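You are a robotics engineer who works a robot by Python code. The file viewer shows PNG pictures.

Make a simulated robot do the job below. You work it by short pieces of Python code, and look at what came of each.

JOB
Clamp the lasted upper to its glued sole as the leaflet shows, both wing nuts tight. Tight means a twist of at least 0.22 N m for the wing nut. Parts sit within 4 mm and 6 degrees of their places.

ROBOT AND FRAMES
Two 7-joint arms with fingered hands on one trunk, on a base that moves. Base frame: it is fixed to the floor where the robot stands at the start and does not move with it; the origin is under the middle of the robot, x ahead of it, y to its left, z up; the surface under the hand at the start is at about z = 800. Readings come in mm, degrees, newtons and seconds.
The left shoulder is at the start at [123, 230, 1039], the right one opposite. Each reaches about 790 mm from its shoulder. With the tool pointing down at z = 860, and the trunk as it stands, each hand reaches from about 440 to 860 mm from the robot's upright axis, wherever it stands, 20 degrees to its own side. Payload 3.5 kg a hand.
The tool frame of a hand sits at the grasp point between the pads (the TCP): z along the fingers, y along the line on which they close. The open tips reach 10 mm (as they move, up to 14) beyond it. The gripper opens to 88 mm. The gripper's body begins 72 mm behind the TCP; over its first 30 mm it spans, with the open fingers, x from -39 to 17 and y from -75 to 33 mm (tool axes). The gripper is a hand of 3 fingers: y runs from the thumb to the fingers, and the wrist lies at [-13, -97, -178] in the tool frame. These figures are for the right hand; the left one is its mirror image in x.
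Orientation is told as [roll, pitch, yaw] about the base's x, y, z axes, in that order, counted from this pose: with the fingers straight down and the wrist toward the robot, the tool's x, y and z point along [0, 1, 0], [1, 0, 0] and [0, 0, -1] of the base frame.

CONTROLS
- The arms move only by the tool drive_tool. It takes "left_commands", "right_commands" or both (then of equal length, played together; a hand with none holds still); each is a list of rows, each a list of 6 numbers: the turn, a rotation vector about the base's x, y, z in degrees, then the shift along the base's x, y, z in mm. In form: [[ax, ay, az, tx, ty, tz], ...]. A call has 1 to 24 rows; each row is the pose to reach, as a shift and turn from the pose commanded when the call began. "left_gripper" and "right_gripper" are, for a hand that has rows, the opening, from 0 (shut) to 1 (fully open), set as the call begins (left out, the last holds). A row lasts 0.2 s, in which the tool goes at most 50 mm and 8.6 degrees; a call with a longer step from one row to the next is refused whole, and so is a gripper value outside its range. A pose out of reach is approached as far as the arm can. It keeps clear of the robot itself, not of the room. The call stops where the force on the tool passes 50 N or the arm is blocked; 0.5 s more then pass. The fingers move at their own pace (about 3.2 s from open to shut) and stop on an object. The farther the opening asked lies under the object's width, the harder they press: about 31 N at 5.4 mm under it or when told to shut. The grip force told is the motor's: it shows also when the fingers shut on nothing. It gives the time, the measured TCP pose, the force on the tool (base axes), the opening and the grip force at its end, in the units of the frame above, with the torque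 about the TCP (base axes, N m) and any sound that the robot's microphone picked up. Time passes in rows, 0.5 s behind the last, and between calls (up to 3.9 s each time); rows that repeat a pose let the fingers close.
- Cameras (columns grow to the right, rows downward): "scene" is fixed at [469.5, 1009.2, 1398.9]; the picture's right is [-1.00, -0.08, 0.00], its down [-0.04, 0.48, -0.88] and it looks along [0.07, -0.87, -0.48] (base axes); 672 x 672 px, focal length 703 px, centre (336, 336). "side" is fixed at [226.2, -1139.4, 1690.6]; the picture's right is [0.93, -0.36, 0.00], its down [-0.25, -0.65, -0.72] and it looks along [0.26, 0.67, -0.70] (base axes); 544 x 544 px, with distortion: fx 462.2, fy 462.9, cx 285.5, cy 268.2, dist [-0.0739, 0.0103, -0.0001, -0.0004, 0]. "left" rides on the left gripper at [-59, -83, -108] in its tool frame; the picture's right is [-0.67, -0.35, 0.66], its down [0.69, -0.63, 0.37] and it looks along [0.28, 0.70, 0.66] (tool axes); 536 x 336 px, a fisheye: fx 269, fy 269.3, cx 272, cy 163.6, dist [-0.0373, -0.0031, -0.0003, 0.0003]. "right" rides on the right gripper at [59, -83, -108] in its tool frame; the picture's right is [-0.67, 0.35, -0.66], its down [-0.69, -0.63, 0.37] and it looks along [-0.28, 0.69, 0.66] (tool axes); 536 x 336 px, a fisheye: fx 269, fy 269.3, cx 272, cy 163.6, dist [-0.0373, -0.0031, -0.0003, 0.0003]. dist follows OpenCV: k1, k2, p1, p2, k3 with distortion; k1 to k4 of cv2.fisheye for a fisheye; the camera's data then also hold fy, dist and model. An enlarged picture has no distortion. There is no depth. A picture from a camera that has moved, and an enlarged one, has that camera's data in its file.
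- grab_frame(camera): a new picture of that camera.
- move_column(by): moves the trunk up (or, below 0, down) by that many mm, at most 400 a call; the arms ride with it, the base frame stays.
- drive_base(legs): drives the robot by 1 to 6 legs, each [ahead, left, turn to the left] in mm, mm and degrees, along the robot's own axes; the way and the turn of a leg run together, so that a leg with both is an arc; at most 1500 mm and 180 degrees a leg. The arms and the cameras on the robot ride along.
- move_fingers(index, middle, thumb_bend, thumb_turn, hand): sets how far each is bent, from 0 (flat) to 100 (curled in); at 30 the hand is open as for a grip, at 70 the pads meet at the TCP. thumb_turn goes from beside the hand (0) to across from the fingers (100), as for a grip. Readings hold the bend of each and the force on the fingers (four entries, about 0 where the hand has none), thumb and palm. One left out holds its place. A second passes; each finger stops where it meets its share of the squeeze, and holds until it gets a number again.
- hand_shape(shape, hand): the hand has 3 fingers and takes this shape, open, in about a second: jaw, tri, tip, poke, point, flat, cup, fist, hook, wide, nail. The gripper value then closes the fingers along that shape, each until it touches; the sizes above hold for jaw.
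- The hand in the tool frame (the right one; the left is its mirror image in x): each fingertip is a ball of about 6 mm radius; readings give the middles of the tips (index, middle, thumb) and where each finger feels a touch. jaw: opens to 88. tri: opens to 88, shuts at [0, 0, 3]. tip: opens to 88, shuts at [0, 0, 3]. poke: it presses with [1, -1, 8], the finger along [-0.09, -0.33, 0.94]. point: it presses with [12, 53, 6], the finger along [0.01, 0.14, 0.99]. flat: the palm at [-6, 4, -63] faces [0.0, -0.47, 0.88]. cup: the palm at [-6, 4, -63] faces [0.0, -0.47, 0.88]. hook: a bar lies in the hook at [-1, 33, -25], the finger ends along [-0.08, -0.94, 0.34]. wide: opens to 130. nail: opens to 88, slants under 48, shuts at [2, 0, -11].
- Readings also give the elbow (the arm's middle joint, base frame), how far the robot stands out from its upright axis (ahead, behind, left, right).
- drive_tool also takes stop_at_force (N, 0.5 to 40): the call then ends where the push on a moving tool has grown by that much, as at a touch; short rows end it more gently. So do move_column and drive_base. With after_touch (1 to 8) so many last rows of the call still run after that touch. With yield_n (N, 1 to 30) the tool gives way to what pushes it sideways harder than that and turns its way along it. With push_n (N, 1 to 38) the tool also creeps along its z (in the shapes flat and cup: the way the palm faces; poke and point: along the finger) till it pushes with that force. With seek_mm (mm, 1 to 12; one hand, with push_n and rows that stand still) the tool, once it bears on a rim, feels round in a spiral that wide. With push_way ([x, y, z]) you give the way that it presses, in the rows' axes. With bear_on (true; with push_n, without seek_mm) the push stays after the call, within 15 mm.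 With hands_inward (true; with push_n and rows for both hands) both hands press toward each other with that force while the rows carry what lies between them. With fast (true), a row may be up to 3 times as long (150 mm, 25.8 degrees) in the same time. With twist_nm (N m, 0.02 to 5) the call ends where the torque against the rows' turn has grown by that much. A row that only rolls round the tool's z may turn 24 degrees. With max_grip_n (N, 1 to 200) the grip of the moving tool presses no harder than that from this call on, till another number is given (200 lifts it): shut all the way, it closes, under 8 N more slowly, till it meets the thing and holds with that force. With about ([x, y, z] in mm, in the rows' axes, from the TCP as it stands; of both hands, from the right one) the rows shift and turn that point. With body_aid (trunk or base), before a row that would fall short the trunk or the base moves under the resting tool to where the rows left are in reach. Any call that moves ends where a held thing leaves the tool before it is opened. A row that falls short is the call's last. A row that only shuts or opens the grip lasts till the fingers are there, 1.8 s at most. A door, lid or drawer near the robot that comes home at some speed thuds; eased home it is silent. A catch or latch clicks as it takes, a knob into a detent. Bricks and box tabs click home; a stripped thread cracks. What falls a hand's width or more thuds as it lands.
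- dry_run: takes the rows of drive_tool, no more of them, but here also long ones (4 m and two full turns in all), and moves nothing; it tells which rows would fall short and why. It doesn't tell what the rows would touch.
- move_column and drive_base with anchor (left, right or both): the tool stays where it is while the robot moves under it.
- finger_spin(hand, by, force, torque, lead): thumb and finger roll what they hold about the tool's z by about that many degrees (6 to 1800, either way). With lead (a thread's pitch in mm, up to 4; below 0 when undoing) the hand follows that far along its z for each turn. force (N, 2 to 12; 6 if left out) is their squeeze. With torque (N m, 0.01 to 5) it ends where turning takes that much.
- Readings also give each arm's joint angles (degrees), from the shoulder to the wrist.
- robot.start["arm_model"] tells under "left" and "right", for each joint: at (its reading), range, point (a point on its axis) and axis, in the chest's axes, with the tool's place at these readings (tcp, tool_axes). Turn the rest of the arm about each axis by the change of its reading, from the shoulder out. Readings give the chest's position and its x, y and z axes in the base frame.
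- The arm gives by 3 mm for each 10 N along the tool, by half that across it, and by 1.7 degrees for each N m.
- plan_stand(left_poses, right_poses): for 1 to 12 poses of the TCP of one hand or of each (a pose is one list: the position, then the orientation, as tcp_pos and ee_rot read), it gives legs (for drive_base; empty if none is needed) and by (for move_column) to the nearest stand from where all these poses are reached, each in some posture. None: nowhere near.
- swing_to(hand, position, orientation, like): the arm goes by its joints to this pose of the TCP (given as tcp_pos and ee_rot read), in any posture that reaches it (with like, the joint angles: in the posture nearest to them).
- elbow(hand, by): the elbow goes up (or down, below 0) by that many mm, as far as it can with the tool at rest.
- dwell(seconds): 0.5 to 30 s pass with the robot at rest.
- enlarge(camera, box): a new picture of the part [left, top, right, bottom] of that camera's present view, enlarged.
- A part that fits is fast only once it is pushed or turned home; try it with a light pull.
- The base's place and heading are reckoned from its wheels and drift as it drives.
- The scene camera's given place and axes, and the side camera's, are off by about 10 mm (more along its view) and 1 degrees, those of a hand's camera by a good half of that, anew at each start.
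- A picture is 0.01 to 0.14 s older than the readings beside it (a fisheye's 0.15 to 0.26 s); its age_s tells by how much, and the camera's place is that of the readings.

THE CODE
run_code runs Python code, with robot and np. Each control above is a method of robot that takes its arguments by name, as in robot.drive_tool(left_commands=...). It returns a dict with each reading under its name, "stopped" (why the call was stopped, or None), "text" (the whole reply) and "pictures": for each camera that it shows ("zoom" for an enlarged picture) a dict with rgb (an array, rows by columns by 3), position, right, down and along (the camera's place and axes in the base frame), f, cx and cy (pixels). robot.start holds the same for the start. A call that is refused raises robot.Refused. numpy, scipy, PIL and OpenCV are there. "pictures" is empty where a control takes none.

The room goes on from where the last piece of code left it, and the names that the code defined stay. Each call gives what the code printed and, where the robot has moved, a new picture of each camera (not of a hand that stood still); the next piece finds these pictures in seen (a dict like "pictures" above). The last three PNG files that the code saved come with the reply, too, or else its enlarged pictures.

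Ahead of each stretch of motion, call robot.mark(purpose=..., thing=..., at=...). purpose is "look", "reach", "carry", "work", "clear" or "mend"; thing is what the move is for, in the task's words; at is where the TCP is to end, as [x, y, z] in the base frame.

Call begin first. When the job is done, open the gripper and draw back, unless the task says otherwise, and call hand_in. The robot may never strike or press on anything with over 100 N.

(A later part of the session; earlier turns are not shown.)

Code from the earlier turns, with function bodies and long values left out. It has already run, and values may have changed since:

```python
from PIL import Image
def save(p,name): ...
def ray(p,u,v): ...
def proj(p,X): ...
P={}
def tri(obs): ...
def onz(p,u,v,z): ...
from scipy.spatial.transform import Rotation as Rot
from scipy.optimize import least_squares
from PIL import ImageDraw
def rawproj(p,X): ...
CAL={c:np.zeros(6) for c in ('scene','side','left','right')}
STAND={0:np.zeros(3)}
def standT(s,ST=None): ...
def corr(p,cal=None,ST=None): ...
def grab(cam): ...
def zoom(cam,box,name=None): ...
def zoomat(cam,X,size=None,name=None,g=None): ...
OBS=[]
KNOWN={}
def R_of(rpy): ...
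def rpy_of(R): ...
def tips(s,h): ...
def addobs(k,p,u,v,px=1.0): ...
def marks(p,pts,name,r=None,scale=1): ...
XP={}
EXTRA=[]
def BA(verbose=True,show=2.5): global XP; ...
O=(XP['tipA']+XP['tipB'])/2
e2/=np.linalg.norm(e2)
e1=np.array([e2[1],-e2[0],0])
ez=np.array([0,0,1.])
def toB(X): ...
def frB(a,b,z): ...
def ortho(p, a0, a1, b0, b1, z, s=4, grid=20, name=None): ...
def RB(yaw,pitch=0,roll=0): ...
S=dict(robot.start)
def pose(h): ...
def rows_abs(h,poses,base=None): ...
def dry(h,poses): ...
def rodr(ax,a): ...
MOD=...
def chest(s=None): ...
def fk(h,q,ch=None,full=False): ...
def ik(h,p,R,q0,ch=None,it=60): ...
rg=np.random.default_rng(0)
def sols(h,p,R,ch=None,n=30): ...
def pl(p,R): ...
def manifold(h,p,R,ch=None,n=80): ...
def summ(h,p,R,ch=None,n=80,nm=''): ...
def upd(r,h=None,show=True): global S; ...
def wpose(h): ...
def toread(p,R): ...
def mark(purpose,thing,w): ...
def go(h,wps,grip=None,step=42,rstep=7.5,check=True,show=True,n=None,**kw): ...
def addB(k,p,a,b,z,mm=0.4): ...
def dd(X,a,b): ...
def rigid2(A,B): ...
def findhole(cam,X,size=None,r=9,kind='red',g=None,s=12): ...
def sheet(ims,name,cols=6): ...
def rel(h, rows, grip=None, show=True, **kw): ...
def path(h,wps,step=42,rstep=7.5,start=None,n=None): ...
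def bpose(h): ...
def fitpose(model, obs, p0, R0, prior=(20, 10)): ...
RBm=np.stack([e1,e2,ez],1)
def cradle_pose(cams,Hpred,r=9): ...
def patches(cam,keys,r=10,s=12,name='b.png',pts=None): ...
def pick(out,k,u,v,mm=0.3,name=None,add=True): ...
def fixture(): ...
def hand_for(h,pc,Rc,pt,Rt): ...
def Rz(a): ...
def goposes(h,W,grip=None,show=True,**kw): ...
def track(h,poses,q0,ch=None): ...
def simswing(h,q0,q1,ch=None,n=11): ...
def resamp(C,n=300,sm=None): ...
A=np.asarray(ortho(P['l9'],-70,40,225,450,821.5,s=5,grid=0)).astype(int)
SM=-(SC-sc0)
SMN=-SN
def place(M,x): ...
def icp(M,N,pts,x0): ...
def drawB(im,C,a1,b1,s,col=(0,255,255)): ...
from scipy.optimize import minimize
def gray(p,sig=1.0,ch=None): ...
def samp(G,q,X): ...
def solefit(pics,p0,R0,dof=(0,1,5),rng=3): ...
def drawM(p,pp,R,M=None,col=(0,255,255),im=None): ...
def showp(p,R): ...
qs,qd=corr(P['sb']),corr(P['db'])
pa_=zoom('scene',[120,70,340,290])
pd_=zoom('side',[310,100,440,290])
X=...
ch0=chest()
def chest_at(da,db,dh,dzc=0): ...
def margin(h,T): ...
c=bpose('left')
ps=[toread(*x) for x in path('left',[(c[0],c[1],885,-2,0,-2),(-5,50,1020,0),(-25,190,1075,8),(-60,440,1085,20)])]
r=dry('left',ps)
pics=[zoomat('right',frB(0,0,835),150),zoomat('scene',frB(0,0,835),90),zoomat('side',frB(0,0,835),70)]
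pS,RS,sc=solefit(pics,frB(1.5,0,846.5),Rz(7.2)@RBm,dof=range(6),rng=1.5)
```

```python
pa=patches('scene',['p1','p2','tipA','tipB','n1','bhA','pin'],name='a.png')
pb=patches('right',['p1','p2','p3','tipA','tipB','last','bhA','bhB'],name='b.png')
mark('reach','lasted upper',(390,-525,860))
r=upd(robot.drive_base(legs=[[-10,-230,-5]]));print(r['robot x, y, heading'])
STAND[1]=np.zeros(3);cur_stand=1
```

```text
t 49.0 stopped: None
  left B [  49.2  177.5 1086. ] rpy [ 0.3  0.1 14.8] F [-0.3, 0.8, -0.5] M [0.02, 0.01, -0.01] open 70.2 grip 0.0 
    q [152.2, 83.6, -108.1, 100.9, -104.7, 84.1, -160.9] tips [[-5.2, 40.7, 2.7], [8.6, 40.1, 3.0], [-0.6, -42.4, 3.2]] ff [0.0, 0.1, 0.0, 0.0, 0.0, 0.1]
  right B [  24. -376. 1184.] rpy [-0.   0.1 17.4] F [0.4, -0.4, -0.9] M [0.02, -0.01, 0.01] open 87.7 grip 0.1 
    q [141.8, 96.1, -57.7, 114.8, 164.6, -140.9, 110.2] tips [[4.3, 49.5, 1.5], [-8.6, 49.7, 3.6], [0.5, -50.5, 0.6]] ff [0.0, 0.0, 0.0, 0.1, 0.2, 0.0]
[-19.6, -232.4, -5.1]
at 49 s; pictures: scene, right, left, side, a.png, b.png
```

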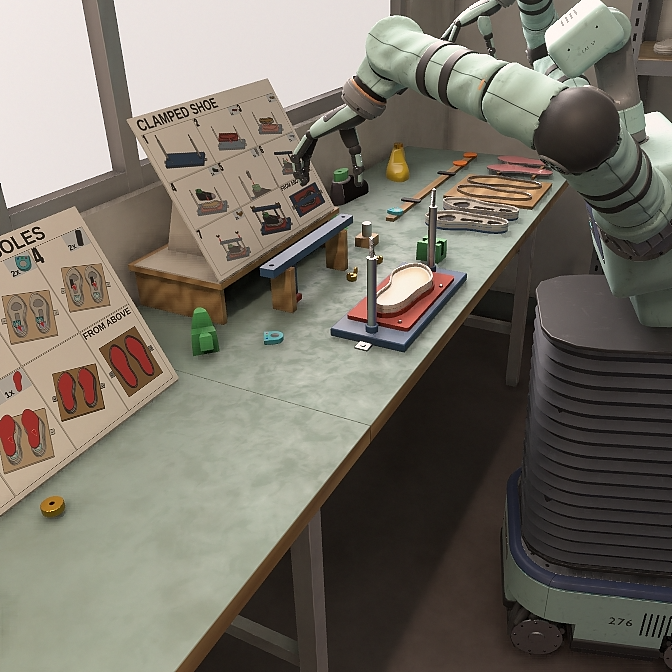

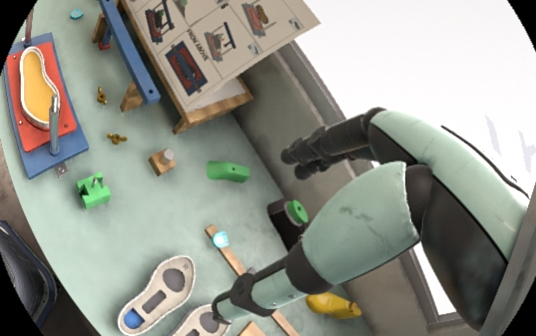

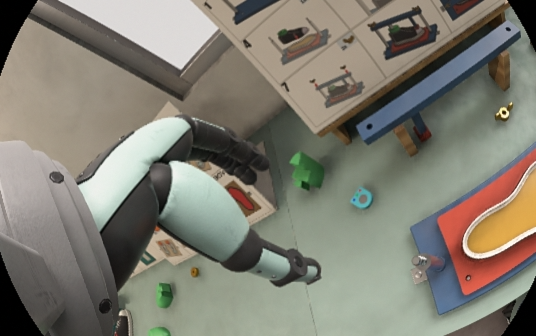

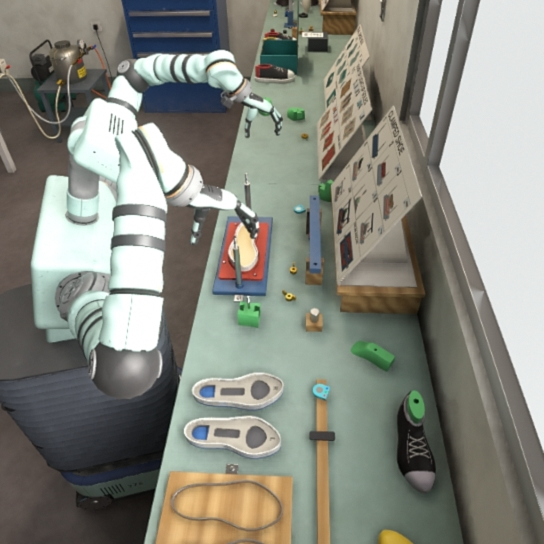

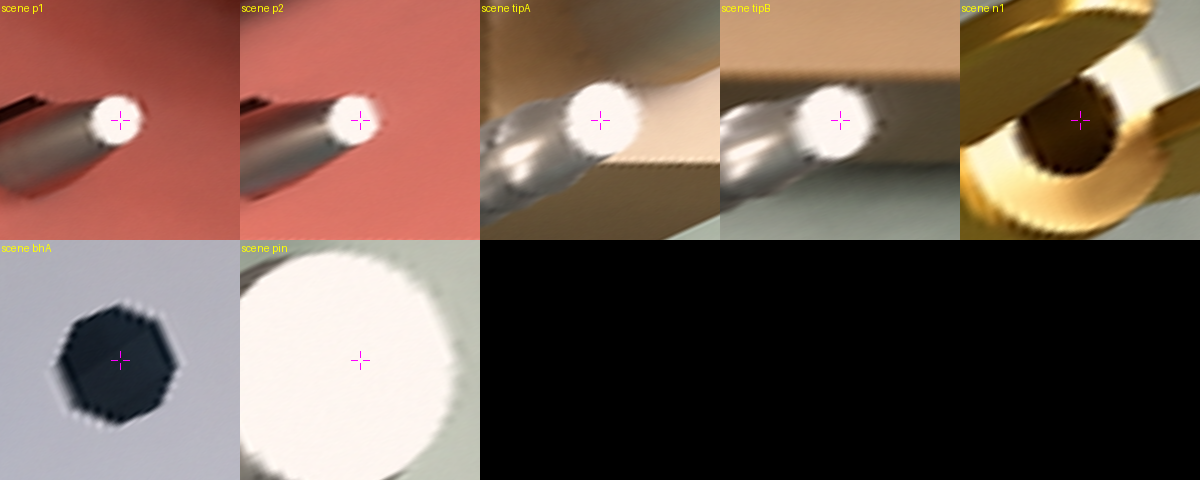

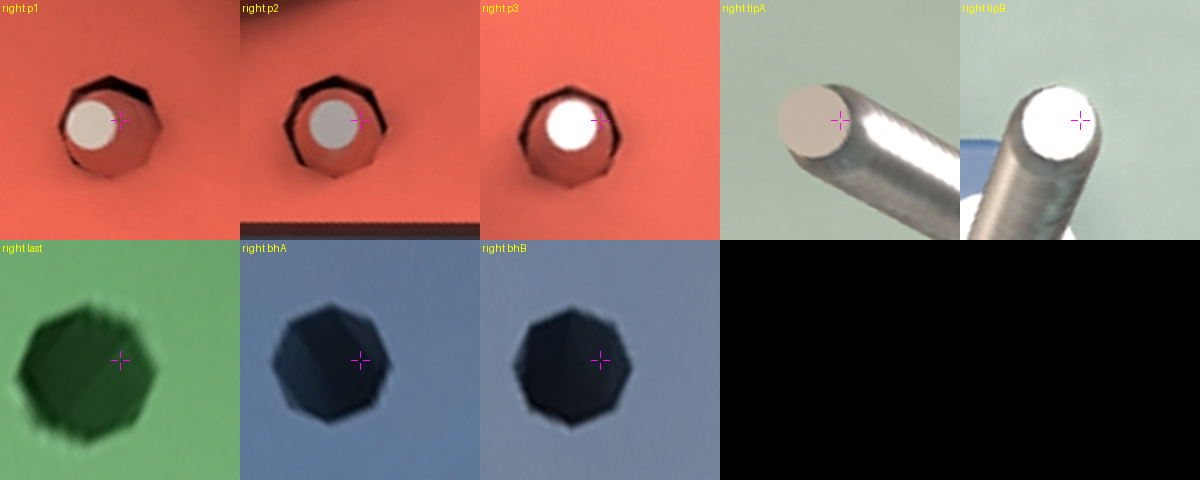

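```python
for k,u,v in(('p1',116,119),('p2',353,119),('tipA',603,119),('tipB',834,122),('n1',1067,125),('bhA',117,364),('pin',335,369)): pick(pa,k,u,v,.15)
for k,u,v in(('p1',91,124.5),('p2',334,124),('p3',571.5,125),('tipA',814,121),('tipB',1059,123),('last',86,374),('bhA',331,364),('bhB',572,367)): pick(pb,k,u,v,.15)
SHOT={}
def shotkey(p): return (p['cam'],)+tuple(np.round(p['position'],1))+tuple(np.round(p['along'],4))
TCPC={}
for h in('left','right'):
    p=robot.start['pictures'][h];R=np.stack([p['right'],p['down'],p['along']],1);TCPC[h]=R.T@(np.array(robot.start[h+'_tcp_pos'])-p['position'])
def corr(p,cal=None,ST=None):
    c=(cal or CAL)[p['cam']]
    R=np.stack([p['right'],p['down'],p['along']],1);U,_,Vt=np.linalg.svd(R);R=U@Vt;pos=np.array(p['position'],float)
    if p['cam'] in('left','right') and shotkey(p) in SHOT:
        s=SHOT[shotkey(p)];D=Rot.from_rotvec(s[3:],degrees=True).as_matrix();t=TCPC[p['cam']]
        pos=pos+R@(s[:3]+t-D@t);R=R@D
    pos=pos+R@c[:3];R2=R@Rot.from_rotvec(c[3:],degrees=True).as_matrix()
    if p['cam'] in('left','right'):
        Rs,ts=standT(p['stand'],ST);pos=Rs@pos+ts;R2=Rs@R2
    q=dict(p);q.update(position=pos,right=R2[:,0],down=R2[:,1],along=R2[:,2]);return q
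def BA(verbose=True):
    from collections import Counter
    cnt=Counter(o[0] for o in OBS)
    names=[k for k in cnt if cnt[k]>=2 or k in KNOWN or k in XP]
    obs=[o for o in OBS if o[0] in names]
    for k in names:
        if k not in XP:
            XP[k]=np.array(KNOWN[k][0]) if k in KNOWN else tri([(corr(o[1]),o[2],o[3]) for o in obs if o[0]==k])[0]
    cams=list(CAL);sts=[k for k in STAND if k!=0]
    sk=[shotkey(o[1]) if o[1]['cam'] in('left','right') and o[0] not in KNOWN else None for o in obs]
    shots=list(dict.fromkeys(k for k in sk if k))
    x0=np.concatenate([CAL[c] for c in cams]+[STAND[k] for k in sts]+[SHOT.get(k,np.zeros(6)) for k in shots]+[XP[k] for k in names])
    o1=24;o2=o1+3*len(sts);o3=o2+6*len(shots)
    Rn=[]
    for o in obs:
        R=np.stack([o[1]['right'],o[1]['down'],o[1]['along']],1);U,_,Vt=np.linalg.svd(R);Rn.append(U@Vt)
    Rn=np.array(Rn);Pn=np.array([o[1]['position'] for o in obs])
    dc=np.array([[(o[2]-o[1]['cx'])/o[1]['f'],(o[3]-o[1]['cy'])/o[1].get('fy',o[1]['f']),1] for o in obs]);dc/=np.linalg.norm(dc,axis=1)[:,None]
    ci=np.array([cams.index(o[1]['cam']) for o in obs]);pi=np.array([names.index(o[0]) for o in obs]);allst=[0]+sts
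    si=np.array([allst.index(o[1]['stand']) if o[1]['cam'] in('left','right') else 0 for o in obs]);sg=np.array([o[4] for o in obs])
    hi=np.array([shots.index(k)+1 if k else 0 for k in sk]);tc=np.array([TCPC.get(o[1]['cam'],np.zeros(3)) for o in obs])
    def robs(x):
        C=x[:24].reshape(4,6);S_=np.vstack([np.zeros(3),x[o1:o2].reshape(-1,3)]);Hs=np.vstack([np.zeros(6),x[o2:o3].reshape(-1,6)]);X=x[o3:].reshape(-1,3)
        Rc=Rot.from_rotvec(C[:,3:],degrees=True).as_matrix()[ci];D=Rot.from_rotvec(Hs[:,3:],degrees=True).as_matrix()[hi]
        Rs=Rot.from_rotvec(np.c_[np.zeros((len(S_),2)),S_[:,2]],degrees=True).as_matrix()[si];ts=np.c_[S_[:,:2],np.zeros(len(S_))][si]
        Xr=np.einsum('nji,nj->ni',Rs,X[pi]-ts);d=np.einsum('nji,nj->ni',Rn,Xr-Pn)
        d=np.einsum('nji,nj->ni',D,d-Hs[hi,:3]-tc)+tc-C[ci,:3];d=np.einsum('nji,nj->ni',Rc,d)
        L=np.linalg.norm(d,axis=1);return (d/L[:,None]-dc),L
    pr=np.concatenate([np.array([10,10,20,1,1,1]) if c in('scene','side') else np.array([5,5,8,.6,.6,.6]) for c in cams]+[[15,15,1.5]]*len(sts)+[[.45,.45,.45,.14,.14,.14]]*len(shots))
    kn=[k for k in names if k in KNOWN];ki=[names.index(k) for k in kn];kp=np.array([KNOWN[k][0] for k in kn]);ks=[allst.index(KNOWN[k][1]) for k in kn]
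    def f(x):
        e,L=robs(x);Xa=x[o3:].reshape(-1,3);X=dict(zip(names,Xa));S_=np.vstack([np.zeros(3),x[o1:o2].reshape(-1,3)])[ks]
        c,s=np.cos(np.radians(S_[:,2])),np.sin(np.radians(S_[:,2]))
        kw=np.c_[c*kp[:,0]-s*kp[:,1]+S_[:,0],s*kp[:,0]+c*kp[:,1]+S_[:,1],kp[:,2]]
        return np.concatenate([(e/sg[:,None]).ravel(),x[:o3]/pr,((Xa[ki]-kw)/0.7).ravel()]+[np.atleast_1d(g(X)) for g in EXTRA])
    sol=least_squares(f,x0,loss='soft_l1',f_scale=2,max_nfev=25);x=sol.x
    for i,c in enumerate(cams): CAL[c]=x[6*i:6*i+6]
    for i,k in enumerate(sts): STAND[k]=x[o1+3*i:o1+3*i+3]
    for i,k in enumerate(shots): SHOT[k]=x[o2+6*i:o2+6*i+6]
    for i,k in enumerate(names): XP[k]=x[o3+3*i:o3+3*i+3]
    sd=np.sqrt(np.diag(np.linalg.inv(sol.jac.T@sol.jac+1e-9*np.eye(len(x0)))));e,L=robs(x);en=np.linalg.norm(e,axis=1)
    if verbose:
        with np.printoptions(precision=2):
            for i,c in enumerate(cams): print(c,CAL[c],'+-',sd[6*i:6*i+6])
            for i,k in enumerate(sts): print('stand',k,STAND[k],'+-',sd[o1+3*i:o1+3*i+3])
            for k in shots[-2:]: print('shot',k[0],SHOT[k])
        for j,k in enumerate(names):
            if verbose is True or k in verbose: print(k,toB(XP[k]),'+-',sd[o3+3*j:o3+3*j+3],' res',' '.join('%s:%.1f'%(o[1]['cam'][:2],en[i]*L[i]) for i,o in enumerate(obs) if o[0]==k))
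import time;t=time.time();BA(['p1','p2','p3','tipA','tipB','last']);print(time.time()-t)
pa=patches('left',['p1','tipA','bhA','bhB','n1','kn'],name='a.png',r=15,s=8)
pb=patches('right',['p2','p3','tipB','last','bhB','n1','n2','pin'],name='b.png',r=15,s=8)
```

```text
scene [ 5.49  4.34  8.64 -0.28 -1.22  1.05] +- [1.6  1.48 1.26 0.08 0.09 0.08]
side [-3.55 -4.66 -0.04  0.18 -0.43 -0.35] +- [1.63 1.33 2.31 0.06 0.08 0.11]
left [ 3.59 -0.69 -9.95 -0.22 -0.43  0.51] +- [0.61 0.61 0.66 0.13 0.14 0.12]
right [-1.38 -2.19 11.64  0.17  0.26  0.  ] +- [0.7  0.73 0.82 0.15 0.15 0.11]
stand 1 [-0. -0. -0.] +- [15.  15.   1.5]
shot left [-0.22  0.32 -0.01 -0.08 -0.05  0.09]
shot right [ 0.26  0.45 -0.04 -0.1   0.11 -0.07]
tipA [  1.9 137.8 984.5] +- [0.5 0.5 0.5]  res sc:0.2 si:1.0 ri:1.3 si:0.0 sc:0.0 ri:0.0
tipB [   1.6 -138.1  984.5] +- [0.6 0.6 0.5]  res sc:0.2 si:0.5 ri:0.2 le:0.0 ri:0.4 si:0.1 sc:0.1 ri:0.1
p1 [-36.2 104.7 828.2] +- [0.6 0.6 0.6]  res sc:0.3 si:0.2 ri:0.3 le:0.1 le:0.5 sc:0.0 ri:0.0
p2 [-49.4 -60.1 828.2] +- [0.7 0.6 0.6]  res sc:0.8 si:0.3 ri:0.7 le:0.1 le:0.3 ri:0.2 si:0.1 sc:0.1 ri:0.0
p3 [  39.5 -105.3  828.2] +- [0.8 0.7 0.6]  res sc:0.7 si:0.4 ri:0.6 le:0.1 ri:0.1 si:0.0 ri:0.0
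last [ 393.1 -500.5  880.5] +- [1.3 1.5 1.2]  res sc:0.4 si:0.3 si:0.0 ri:0.0
0.8466308116912842
at 49 s; pictures: a.png, b.png
```

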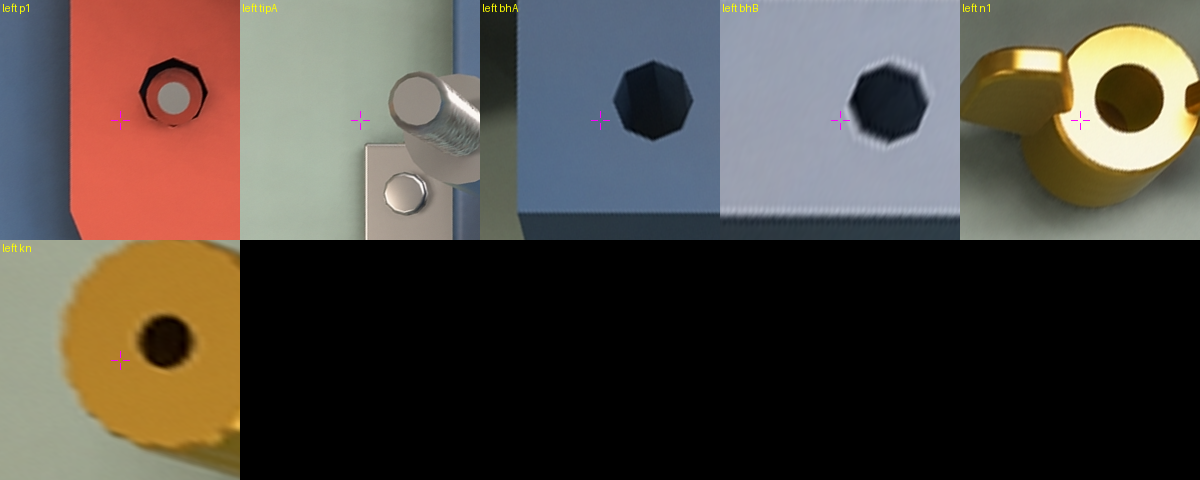

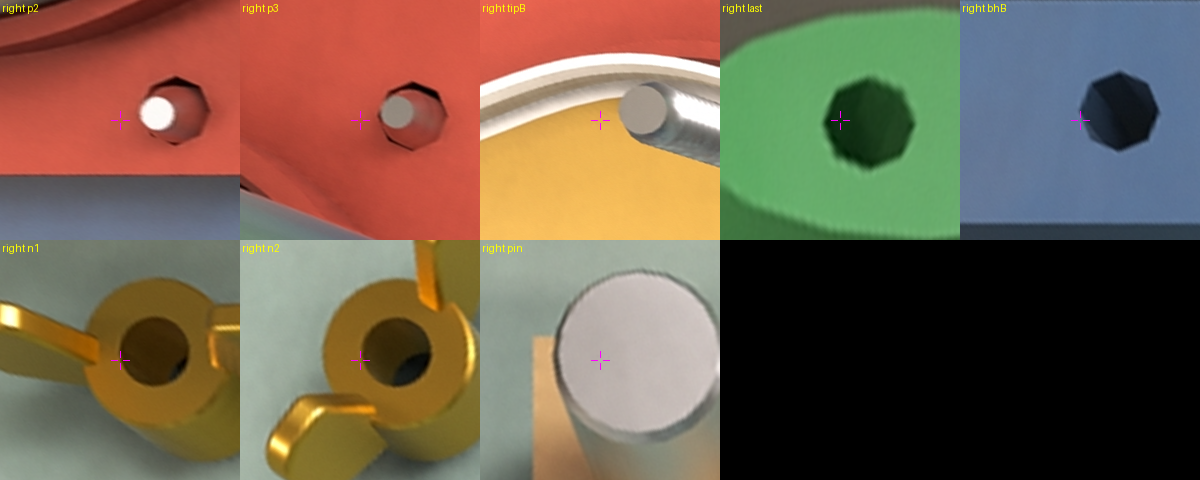

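```python
for k,u,v in(('p1',173.5,97.5),('tipA',416.5,100.5),('bhA',653,100),('bhB',888,103),('n1',1129,98),('kn',166,341)): pick(pa,k,u,v,.2)
for k,u,v in(('p2',156.5,113),('p3',397,112),('tipB',643,110.5),('last',869,122.5),('bhB',1119,111),('n1',154,351),('n2',396.5,352),('pin',639,352)): pick(pb,k,u,v,.2)
BA(['p1','p2','p3','tipA','tipB','last','bhA','bhB','n1','n2','pin'])
P['u1']=zoomat('side',frB(392,-565,825),115);P['u2']=zoomat('right',frB(392,-520,830),80)
UM=SM-5.2*SMN
ims=[]
for p in(P['u1'],P['s4'],P['u2']):
    im=ortho(p,335,455,-680,-440,800.5,s=4,grid=20);drawB(im,place(UM,[393,-563,7.1]),455,-440,4);ims.append(im)
sheet(ims,'a.png',1)
save(P['u2'],'b.png')
```

```text
scene [ 5.16  4.12  8.83 -0.29 -1.2   1.04] +- [1.51 1.41 1.22 0.07 0.09 0.08]
side [-3.78 -4.32  1.23  0.21 -0.43 -0.33] +- [1.57 1.28 1.95 0.06 0.08 0.1 ]
left [ 3.29 -0.66 -9.97 -0.23 -0.37  0.53] +- [0.55 0.56 0.6  0.11 0.11 0.1 ]
right [-1.41 -2.21 11.93  0.13  0.28  0.01] +- [0.65 0.64 0.73 0.12 0.13 0.1 ]
stand 1 [0.55 6.93 0.  ] +- [0.65 0.98 0.09]
shot left [-0.17  0.1  -0.08 -0.01  0.07  0.02]
shot right [ 0.22  0.02 -0.02 -0.1   0.15 -0.06]
tipA [  1.9 137.6 984.5] +- [0.5 0.5 0.5]  res sc:0.2 si:0.9 ri:1.3 si:0.1 sc:0.0 ri:0.1 le:0.0
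tipB [   1.5 -138.   984.5] +- [0.6 0.5 0.5]  res sc:0.2 si:0.5 ri:0.1 le:0.0 ri:0.4 si:0.0 sc:0.1 ri:0.1 ri:0.1
p1 [-36.2 104.8 828.3] +- [0.6 0.5 0.6]  res sc:0.2 si:0.2 ri:0.4 le:0.1 le:0.5 sc:0.1 ri:0.0 le:0.1
p2 [-49.5 -60.  828.3] +- [0.7 0.6 0.6]  res sc:0.7 si:0.4 ri:0.7 le:0.1 le:0.3 ri:0.2 si:0.0 sc:0.1 ri:0.0 ri:0.1
p3 [  39.3 -105.1  828.3] +- [0.7 0.6 0.6]  res sc:0.7 si:0.4 ri:0.7 le:0.0 ri:0.1 si:0.0 ri:0.0 ri:0.0
bhA [196.7 137.4 902.2] +- [0.6 0.6 0.6]  res sc:0.1 si:0.3 ri:0.9 ri:0.3 si:0.0 sc:0.0 ri:0.1 le:0.0
bhB [ 196.3 -138.3  902.2] +- [0.7 0.6 0.6]  res sc:0.3 si:0.4 ri:0.9 ri:0.3 si:0.0 ri:0.0 le:0.1 ri:0.0
pin [ 196.  -250.3  851.9] +- [0.9 0.8 0.8]  res sc:0.2 si:1.1 ri:2.1 le:0.5 ri:0.1 si:0.0 sc:0.2 ri:0.0
last [ 392.6 -499.9  880.1] +- [1.2 1.2 1.1]  res sc:0.4 si:0.3 si:0.1 ri:0.1 ri:0.1
n1 [140.9 -65.4 811.2] +- [0.8 0.6 0.7]  res sc:0.8 si:0.4 ri:0.4 le:0.3 ri:0.0 si:0.1 sc:0.1 le:0.1 ri:0.1
n2 [ 132.2 -165.2  811.2] +- [0.8 0.7 0.7]  res si:0.8 ri:1.3 le:0.1 ri:0.1 si:0.1 ri:0.0
at 49 s; pictures: a.png, b.png
```

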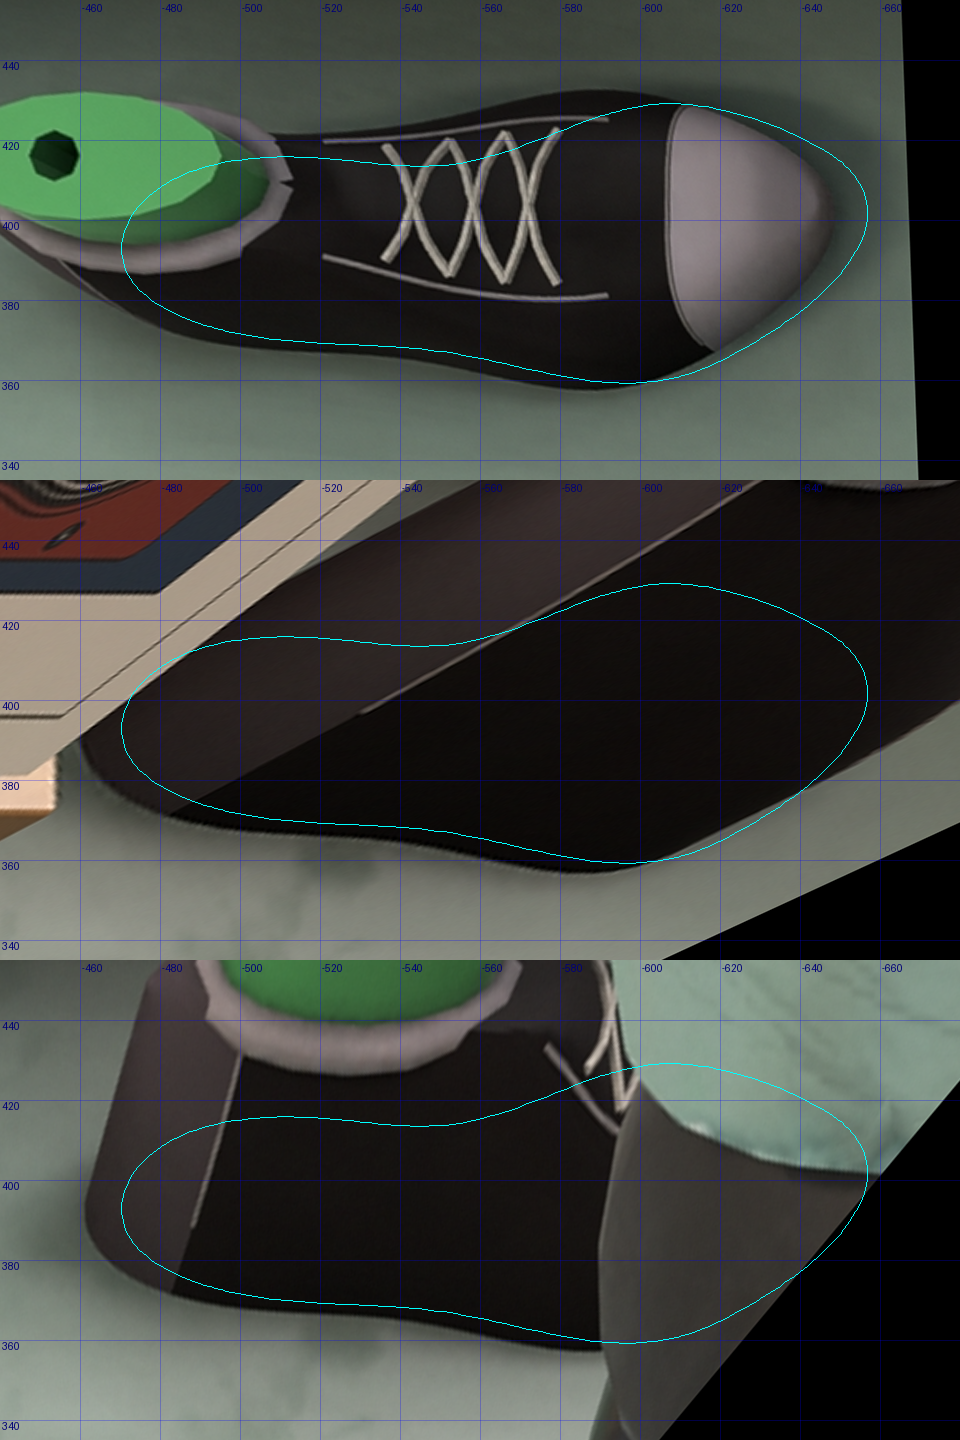

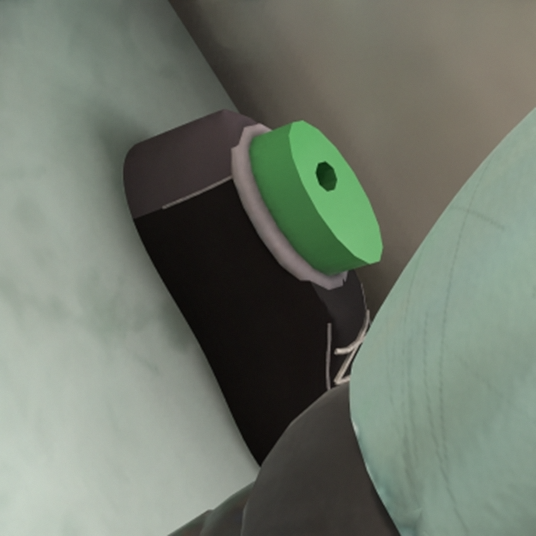

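```python
def tri2d(obs):
    A=[];b=[]
    for q,u,v in obs:
        d=RBm.T@ray(q,u,v);c=toB(q['position']);n=np.array([d[2],-d[0]]);A.append(n);b.append(n@c[[0,2]])
    return np.linalg.lstsq(np.array(A),np.array(b),rcond=None)[0]
w1_=zoom('scene',[300,0,500,200],'a.png');w2_=zoom('side',[344,260,544,460],'b.png')
def darkfit(pics,M,N,x0,z):
    qs=[corr(p) for p in pics];Gs=[gray(p,1.0,[-.5,1,0]) for p in pics]
    def f(x):
        t=0
        for G,q in zip(Gs,qs):
            Ci=place(M+(x[3]-.8)*N,x);Co=place(M+(x[3]+.8)*N,x);Nn=place(N,[0,0,x[2]])
            d=toB(q['position'])[:2]-Ci;vis=np.sum(d*Nn,1)/np.linalg.norm(d,axis=1)>0.25
            W=lambda C:O+C[:,:1]*e1+C[:,1:]*e2+z*ez
            t+=np.sum(np.tanh((samp(G,q,W(Co))-samp(G,q,W(Ci)))/20)[vis])
        return -t
    c=[np.array(x0)+rg.uniform(-1,1,4)*[2,2,1,.5] for i in range(300)];s=minimize(f,min(c,key=f),method='Powell');return s.x,-s.fun
xu,sc=darkfit([P['u1'],P['s4'],P['u2']],SM,SMN,[391,-554,7.1,-5],800.5);print(xu,sc)
holeU=place(toB(XP['last'])[None,:2]-xu[:2],[0,0,-xu[2]])[0];print(holeU,place(holeU[None],[1.5,0.9,7.1]))
r=dry('right',[(frB(*w[:3]),RB(w[3])) for w in((300,-520,1020,3),(389,-536,910,-3),(389,-536,836,-3),(385,-536,900,-3),(280,-460,1000,-3),(60,-260,1050,-3),(0,19,1050,-3),(0,19,872,-3))])
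```

```text
[ 391.2 -554.6    7.6   -4.8] 252.98233546429185
[ 8.6 54. ] [[ 3.4 55.5]]
every row is in reach
right fingertips at the last pose, as now bent (base frame): [[511.0, -174.0, 872.0], [506.0, -187.0, 871.0], [419.0, -136.0, 873.0]]
at 49 s; pictures: scene, side, a.png, b.png
```

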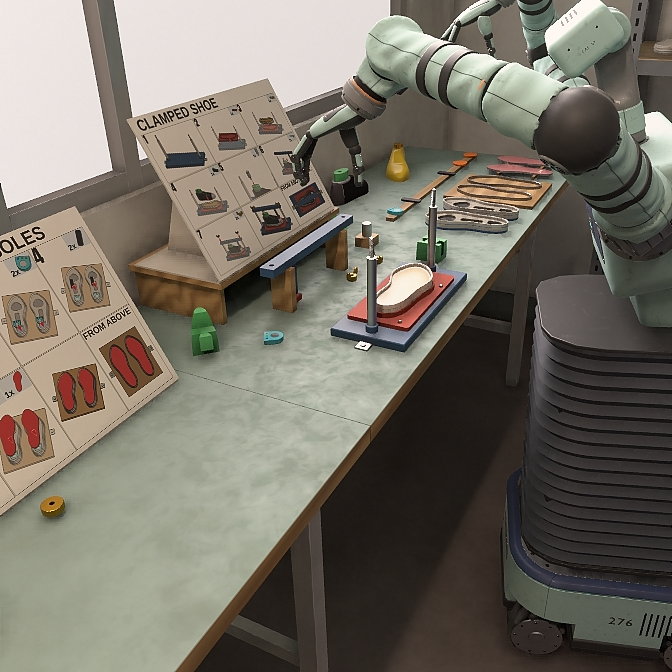

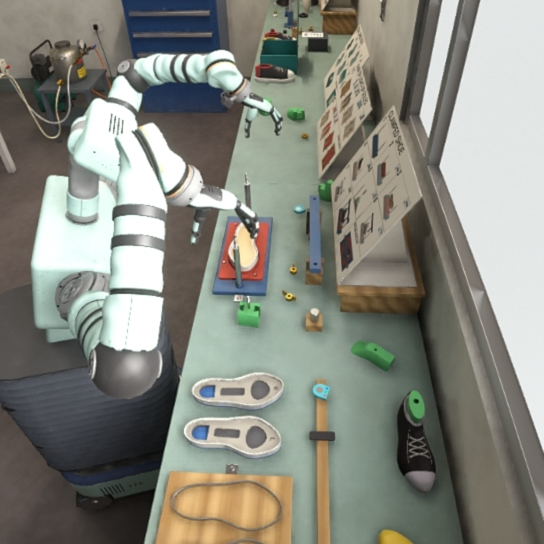

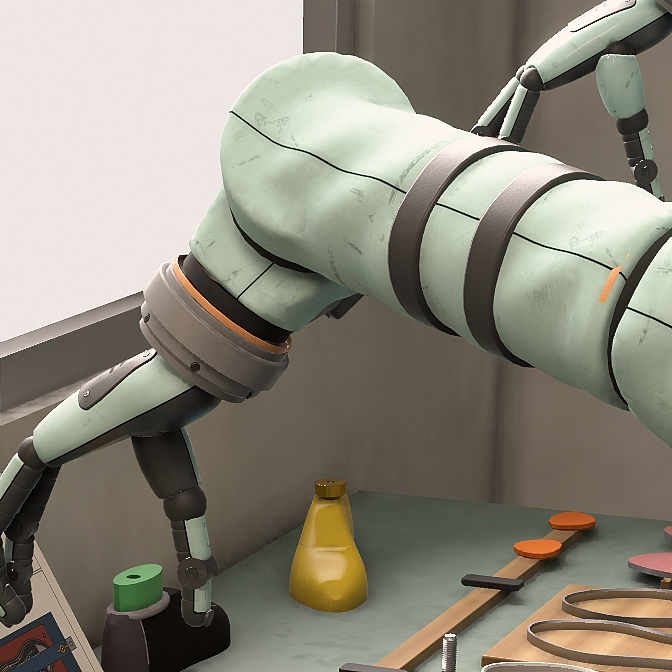

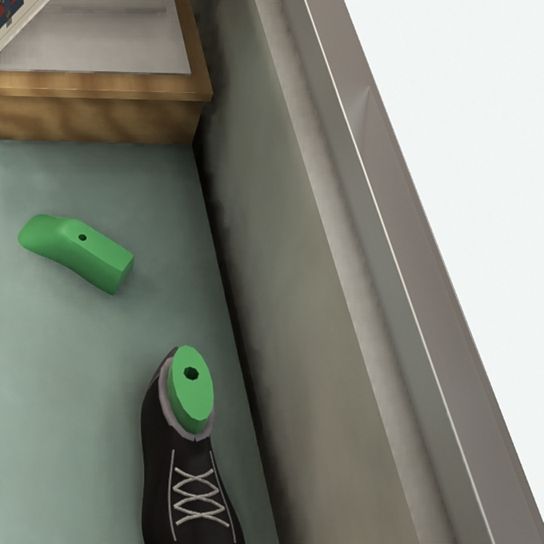

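```python
mark('reach','lasted upper',(390,-538,835))
go('right',[(300,-520,1020,3),(389,-538,905,-2.4)],grip=0.78);print(toB(np.array(S['right_elbow'])))
pb=patches('right',['last'],name='a.png')
P['u3']=zoomat('right',frB(385,-540,810),200);im=ortho(P['u3'],335,455,-680,-440,800.5,s=4,grid=20);drawB(im,place(SM+xu[3]*SMN,xu),455,-440,4).save('b.png')
```

```text
t 53.3 stopped: None
  right B [ 389.2 -535.2  908.7] rpy [-0.2 -0.2 -2.3] F [0.2, 0.0, 0.2] M [0.0, 0.0, -0.04] open 68.2 grip 0.0 
    q [91.6, 82.3, -68.0, 58.7, 103.1, -69.1, 40.2] tips [[4.3, 40.0, 3.5], [-9.6, 39.9, 2.6], [0.3, -40.9, 2.9]] ff [0.0, 0.0, 0.0, 0.0, 0.0, 0.1]
  * right joints allow a turn about the tool's z of : [70.0, -40.0]
[   3.8 -601.1 1066.6]
at 53 s; pictures: scene, right, side, a.png, b.png
```

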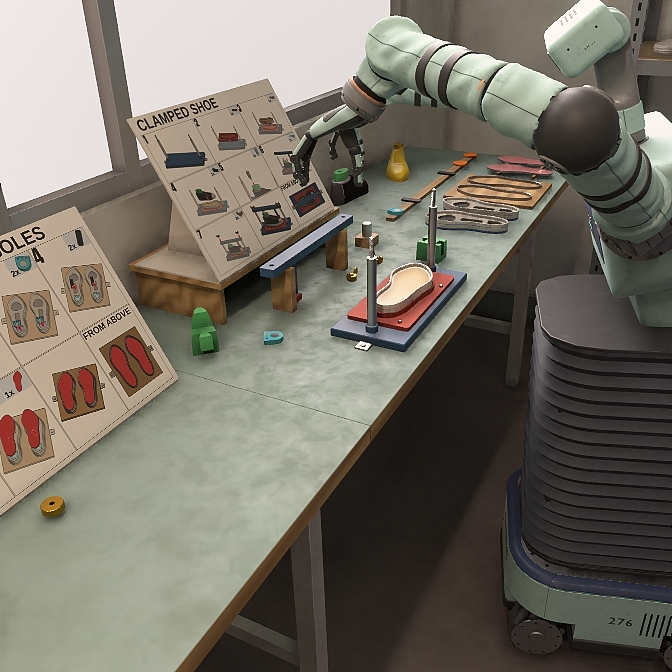

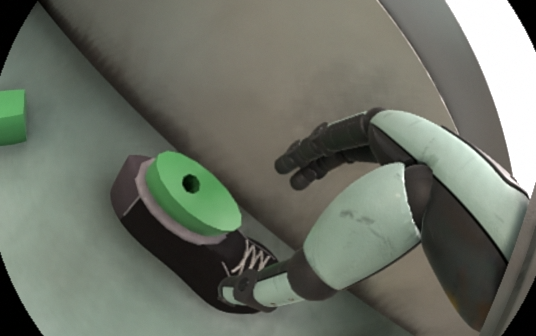

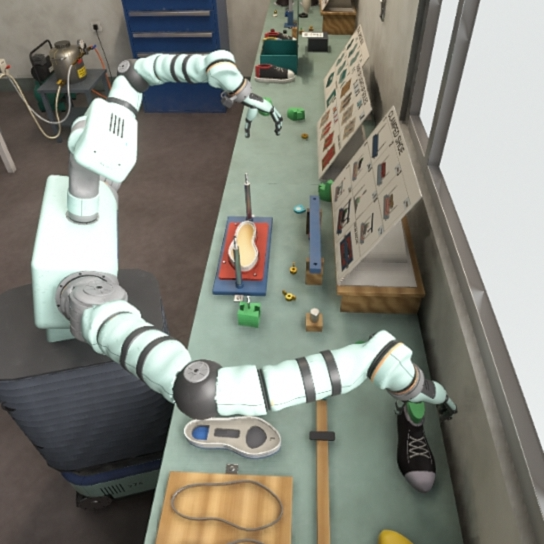

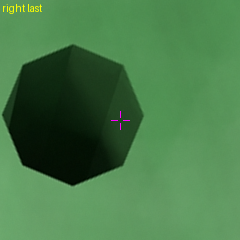

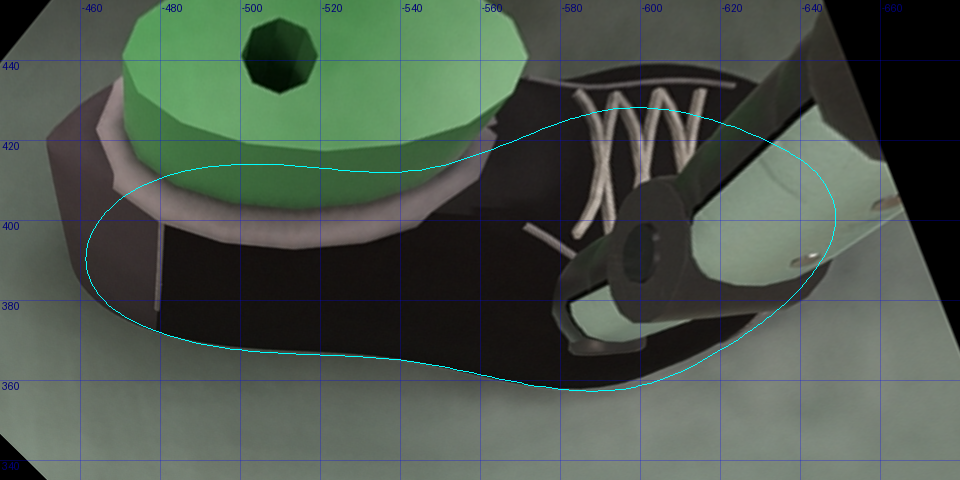

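```python
go('right',[(390.3,-535,835.5,-2.4)],step=30)
rel('right',[[0,0,0,0]]*2,grip=0.0)
p=zoomat('side',frB(392,-545,850),100);marks(p,[standT(1)[0]@t+standT(1)[1] for t in tips(S,'right')],'a.png',6)
pb=patches('right',['last'],name='b.png')
```

```text
t 54.6 stopped: None
  right B [ 391.2 -535.7  833.6] rpy [ 0.4  0.2 -2.4] F [-0.8, -0.1, -0.2] M [0.0, 0.0, 0.01] open 68.2 grip 0.0 
    q [83.2, 79.8, -68.2, 58.7, 99.3, -58.7, 39.1] tips [[4.3, 40.0, 3.5], [-9.6, 39.9, 2.6], [0.3, -40.9, 2.9]] ff [0.1, 0.0, 0.0, 0.0, 0.1, 0.0]
  * right joints allow a turn about the tool's z of : [70.0, -40.0]
t 56.6 stopped: None
  right B [ 390.2 -535.3  834.9] rpy [ 0.4  0.3 -2.4] F [1.9, 1.1, 1.9] M [0.04, 0.01, -0.01] open 33.1 grip 31.2 
    q [83.2, 79.9, -68.1, 58.7, 99.4, -58.8, 39.1] tips [[5.0, 23.5, 2.8], [-9.6, 25.9, 3.7], [-0.5, -27.1, 3.5]] ff [19.5, 11.2, 0.0, 0.1, 30.3, 0.0]
  * left_mean force : [0.06, 0.04, 0.13]
  * right_mean force : [0.66, 0.02, 0.27]
  * right_touch : [[4.7, 20.1, 4.1], [-10.6, 23.5, 5.2], [-0.6, -23.3, 3.0]]
  * right joints allow a turn about the tool's z of : [70.0, -40.0]
at 57 s; pictures: scene, right, side, a.png, b.png
```

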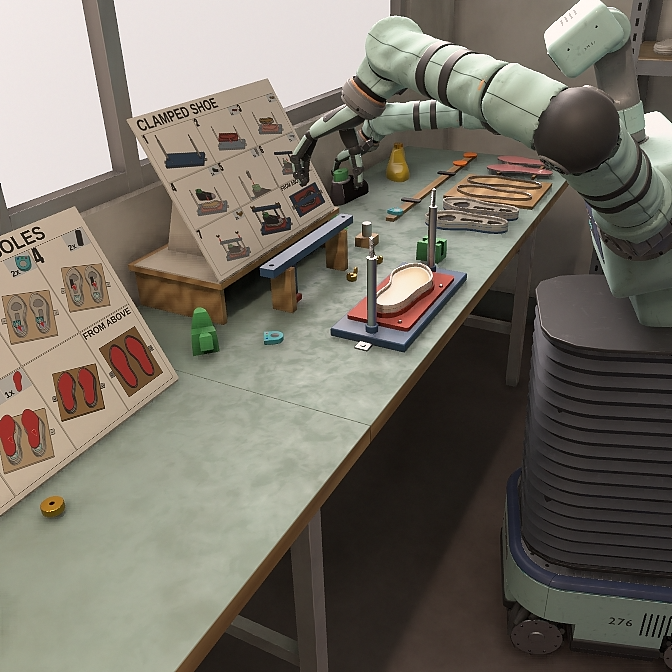

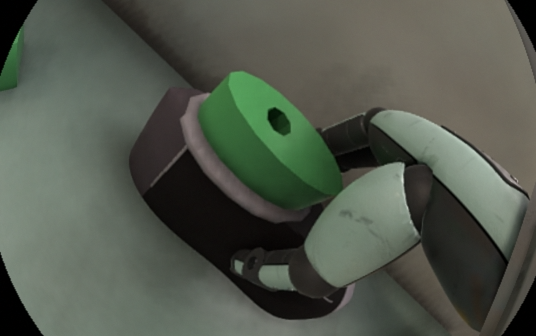

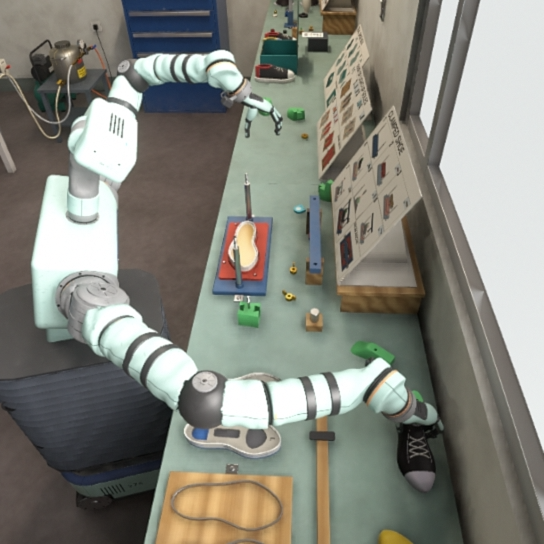

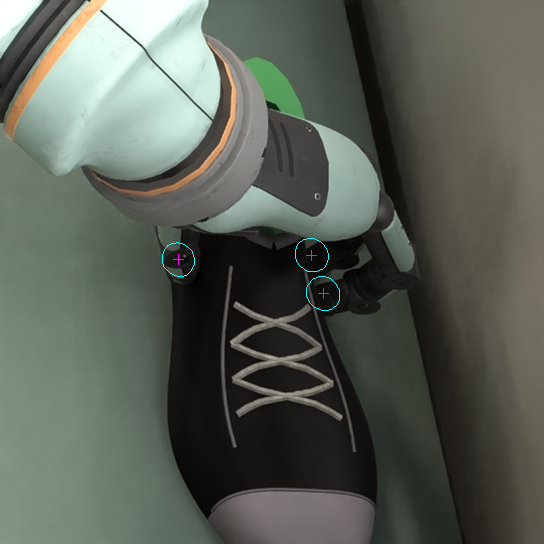

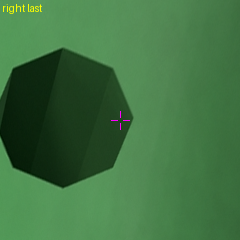

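```python
P['u4']=zoomat('right',frB(385,-520,840),260);gU0=grab('right');pU0,RU0=wpose('right')
mark('carry','lasted upper',(0,20,872))
go('right',[(387,-535,870,-2.4),(270,-440,975,-2.4),(100,-220,990,-2.6),(72,-55,985,-2.9),(2,20,955,-2.9)],step=38)
def armclear(h):
    p,R,pts,_=fk(h,S[h+'_joint angles'],full=True);Rs,ts=standT(cur_stand);pts=pts@Rs.T+ts
    print(np.round(toB(pts[2:])))
    for k in('tipA','tipB'):
        print(k,[round(float(min(np.linalg.norm(pts[i]*(1-t)+pts[i+1]*t-XP[k]) for t in np.linspace(0,1,20)))) for i in range(2,6)])
armclear('right')
gU1=grab('right');Image.fromarray(np.hstack([gU0['rgb'],gU1['rgb']])).save('a.png')
```

```text
t 62.4 stopped: None
  right B [ -0.1  17.3 955. ] rpy [-0.  -0.1 -3.2] F [-0.2, -0.4, -4.3] M [-0.01, 0.0, 0.02] open 31.3 grip 30.8 
    q [136.9, 21.4, -85.3, 92.6, 125.5, -118.6, 158.6] tips [[4.9, 23.8, 3.4], [-9.0, 25.2, 3.4], [-0.5, -27.1, 3.5]] ff [18.8, 10.3, 0.0, 0.1, 29.6, 0.0]
  * right_touch : [[5.0, 21.0, 4.0], [-10.7, 21.1, 5.2], [0.3, -23.8, 2.8]]
  * right joints allow a turn about the tool's z of : [20.0, -170.0]
[[-167. -371. 1081.]
 [ -12. -260. 1176.]
 [ -26. -166. 1172.]
 [-102.    9. 1133.]
 [ -69.    7. 1089.]]
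tipA [442, 357, 222, 182]
tipB [228, 191, 184, 192]
at 62 s; pictures: scene, right, side, a.png
```

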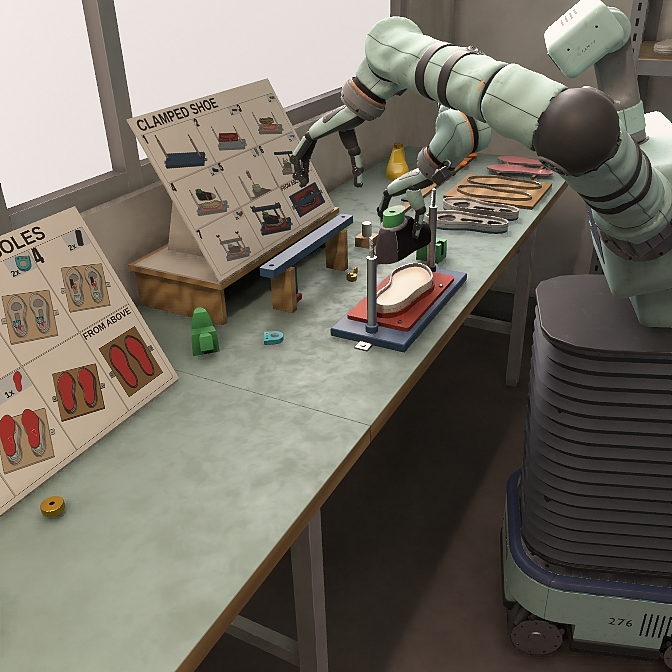

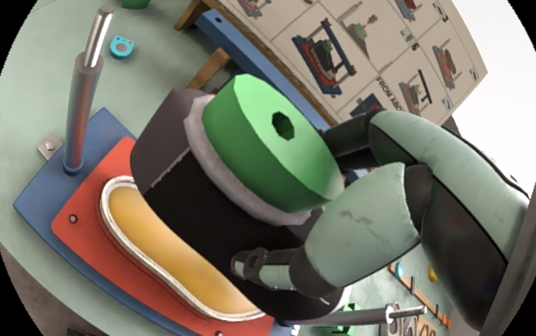

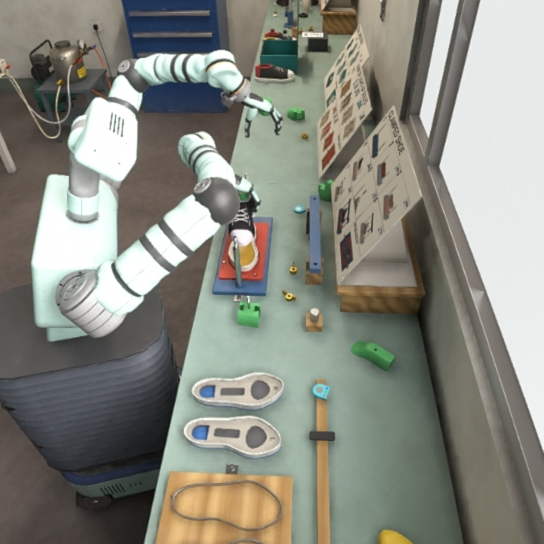

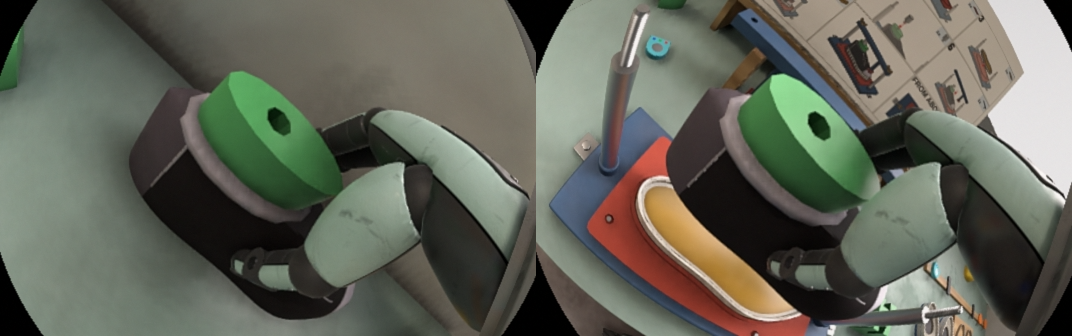

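```python
pG,RG=wpose('right')
pUt=frB(xu[0],xu[1],800.5);RUt=Rz(xu[2])@RBm
pU=pG+RG@RU0.T@(pUt-pU0);RU=RG@RU0.T@RUt;print(showp(pU,RU))
HU=RUt.T@(XP['last']-pUt);print(HU)
UM=SM+xu[3]*SMN
def upics(pU):
    c=pU+[0,0,30];return [zoomat('left',c,200),zoomat('scene',c,85),zoomat('side',c,70),zoomat('right',c+RBm@[0,25,-10],280)]
pics=upics(pU)
def drawU(p,pU,RU):
    im=drawM(p,pU,RU,UM);u,v=rawproj(corr(p),pU+RU@HU);d=ImageDraw.Draw(im);d.line([u-4,v,u+4,v],fill=(255,0,255));d.line([u,v-4,u,v+4],fill=(255,0,255));return im
sheet([drawU(p,pU,RU) for p in pics],'a.png',2)
pb=patches('right',['p1','tipA','tipB','bhA'],name='b.png');pa=patches('left',['p1','tipA','bhA','bhB','n1'],name='c.png')
```

```text
(array([  0.9,  -2.2, 920.7]), array([-0.5, -0.3,  6.8]))
[ 8.6 54.  79.6]
at 62 s; pictures: a.png, b.png, c.png
```

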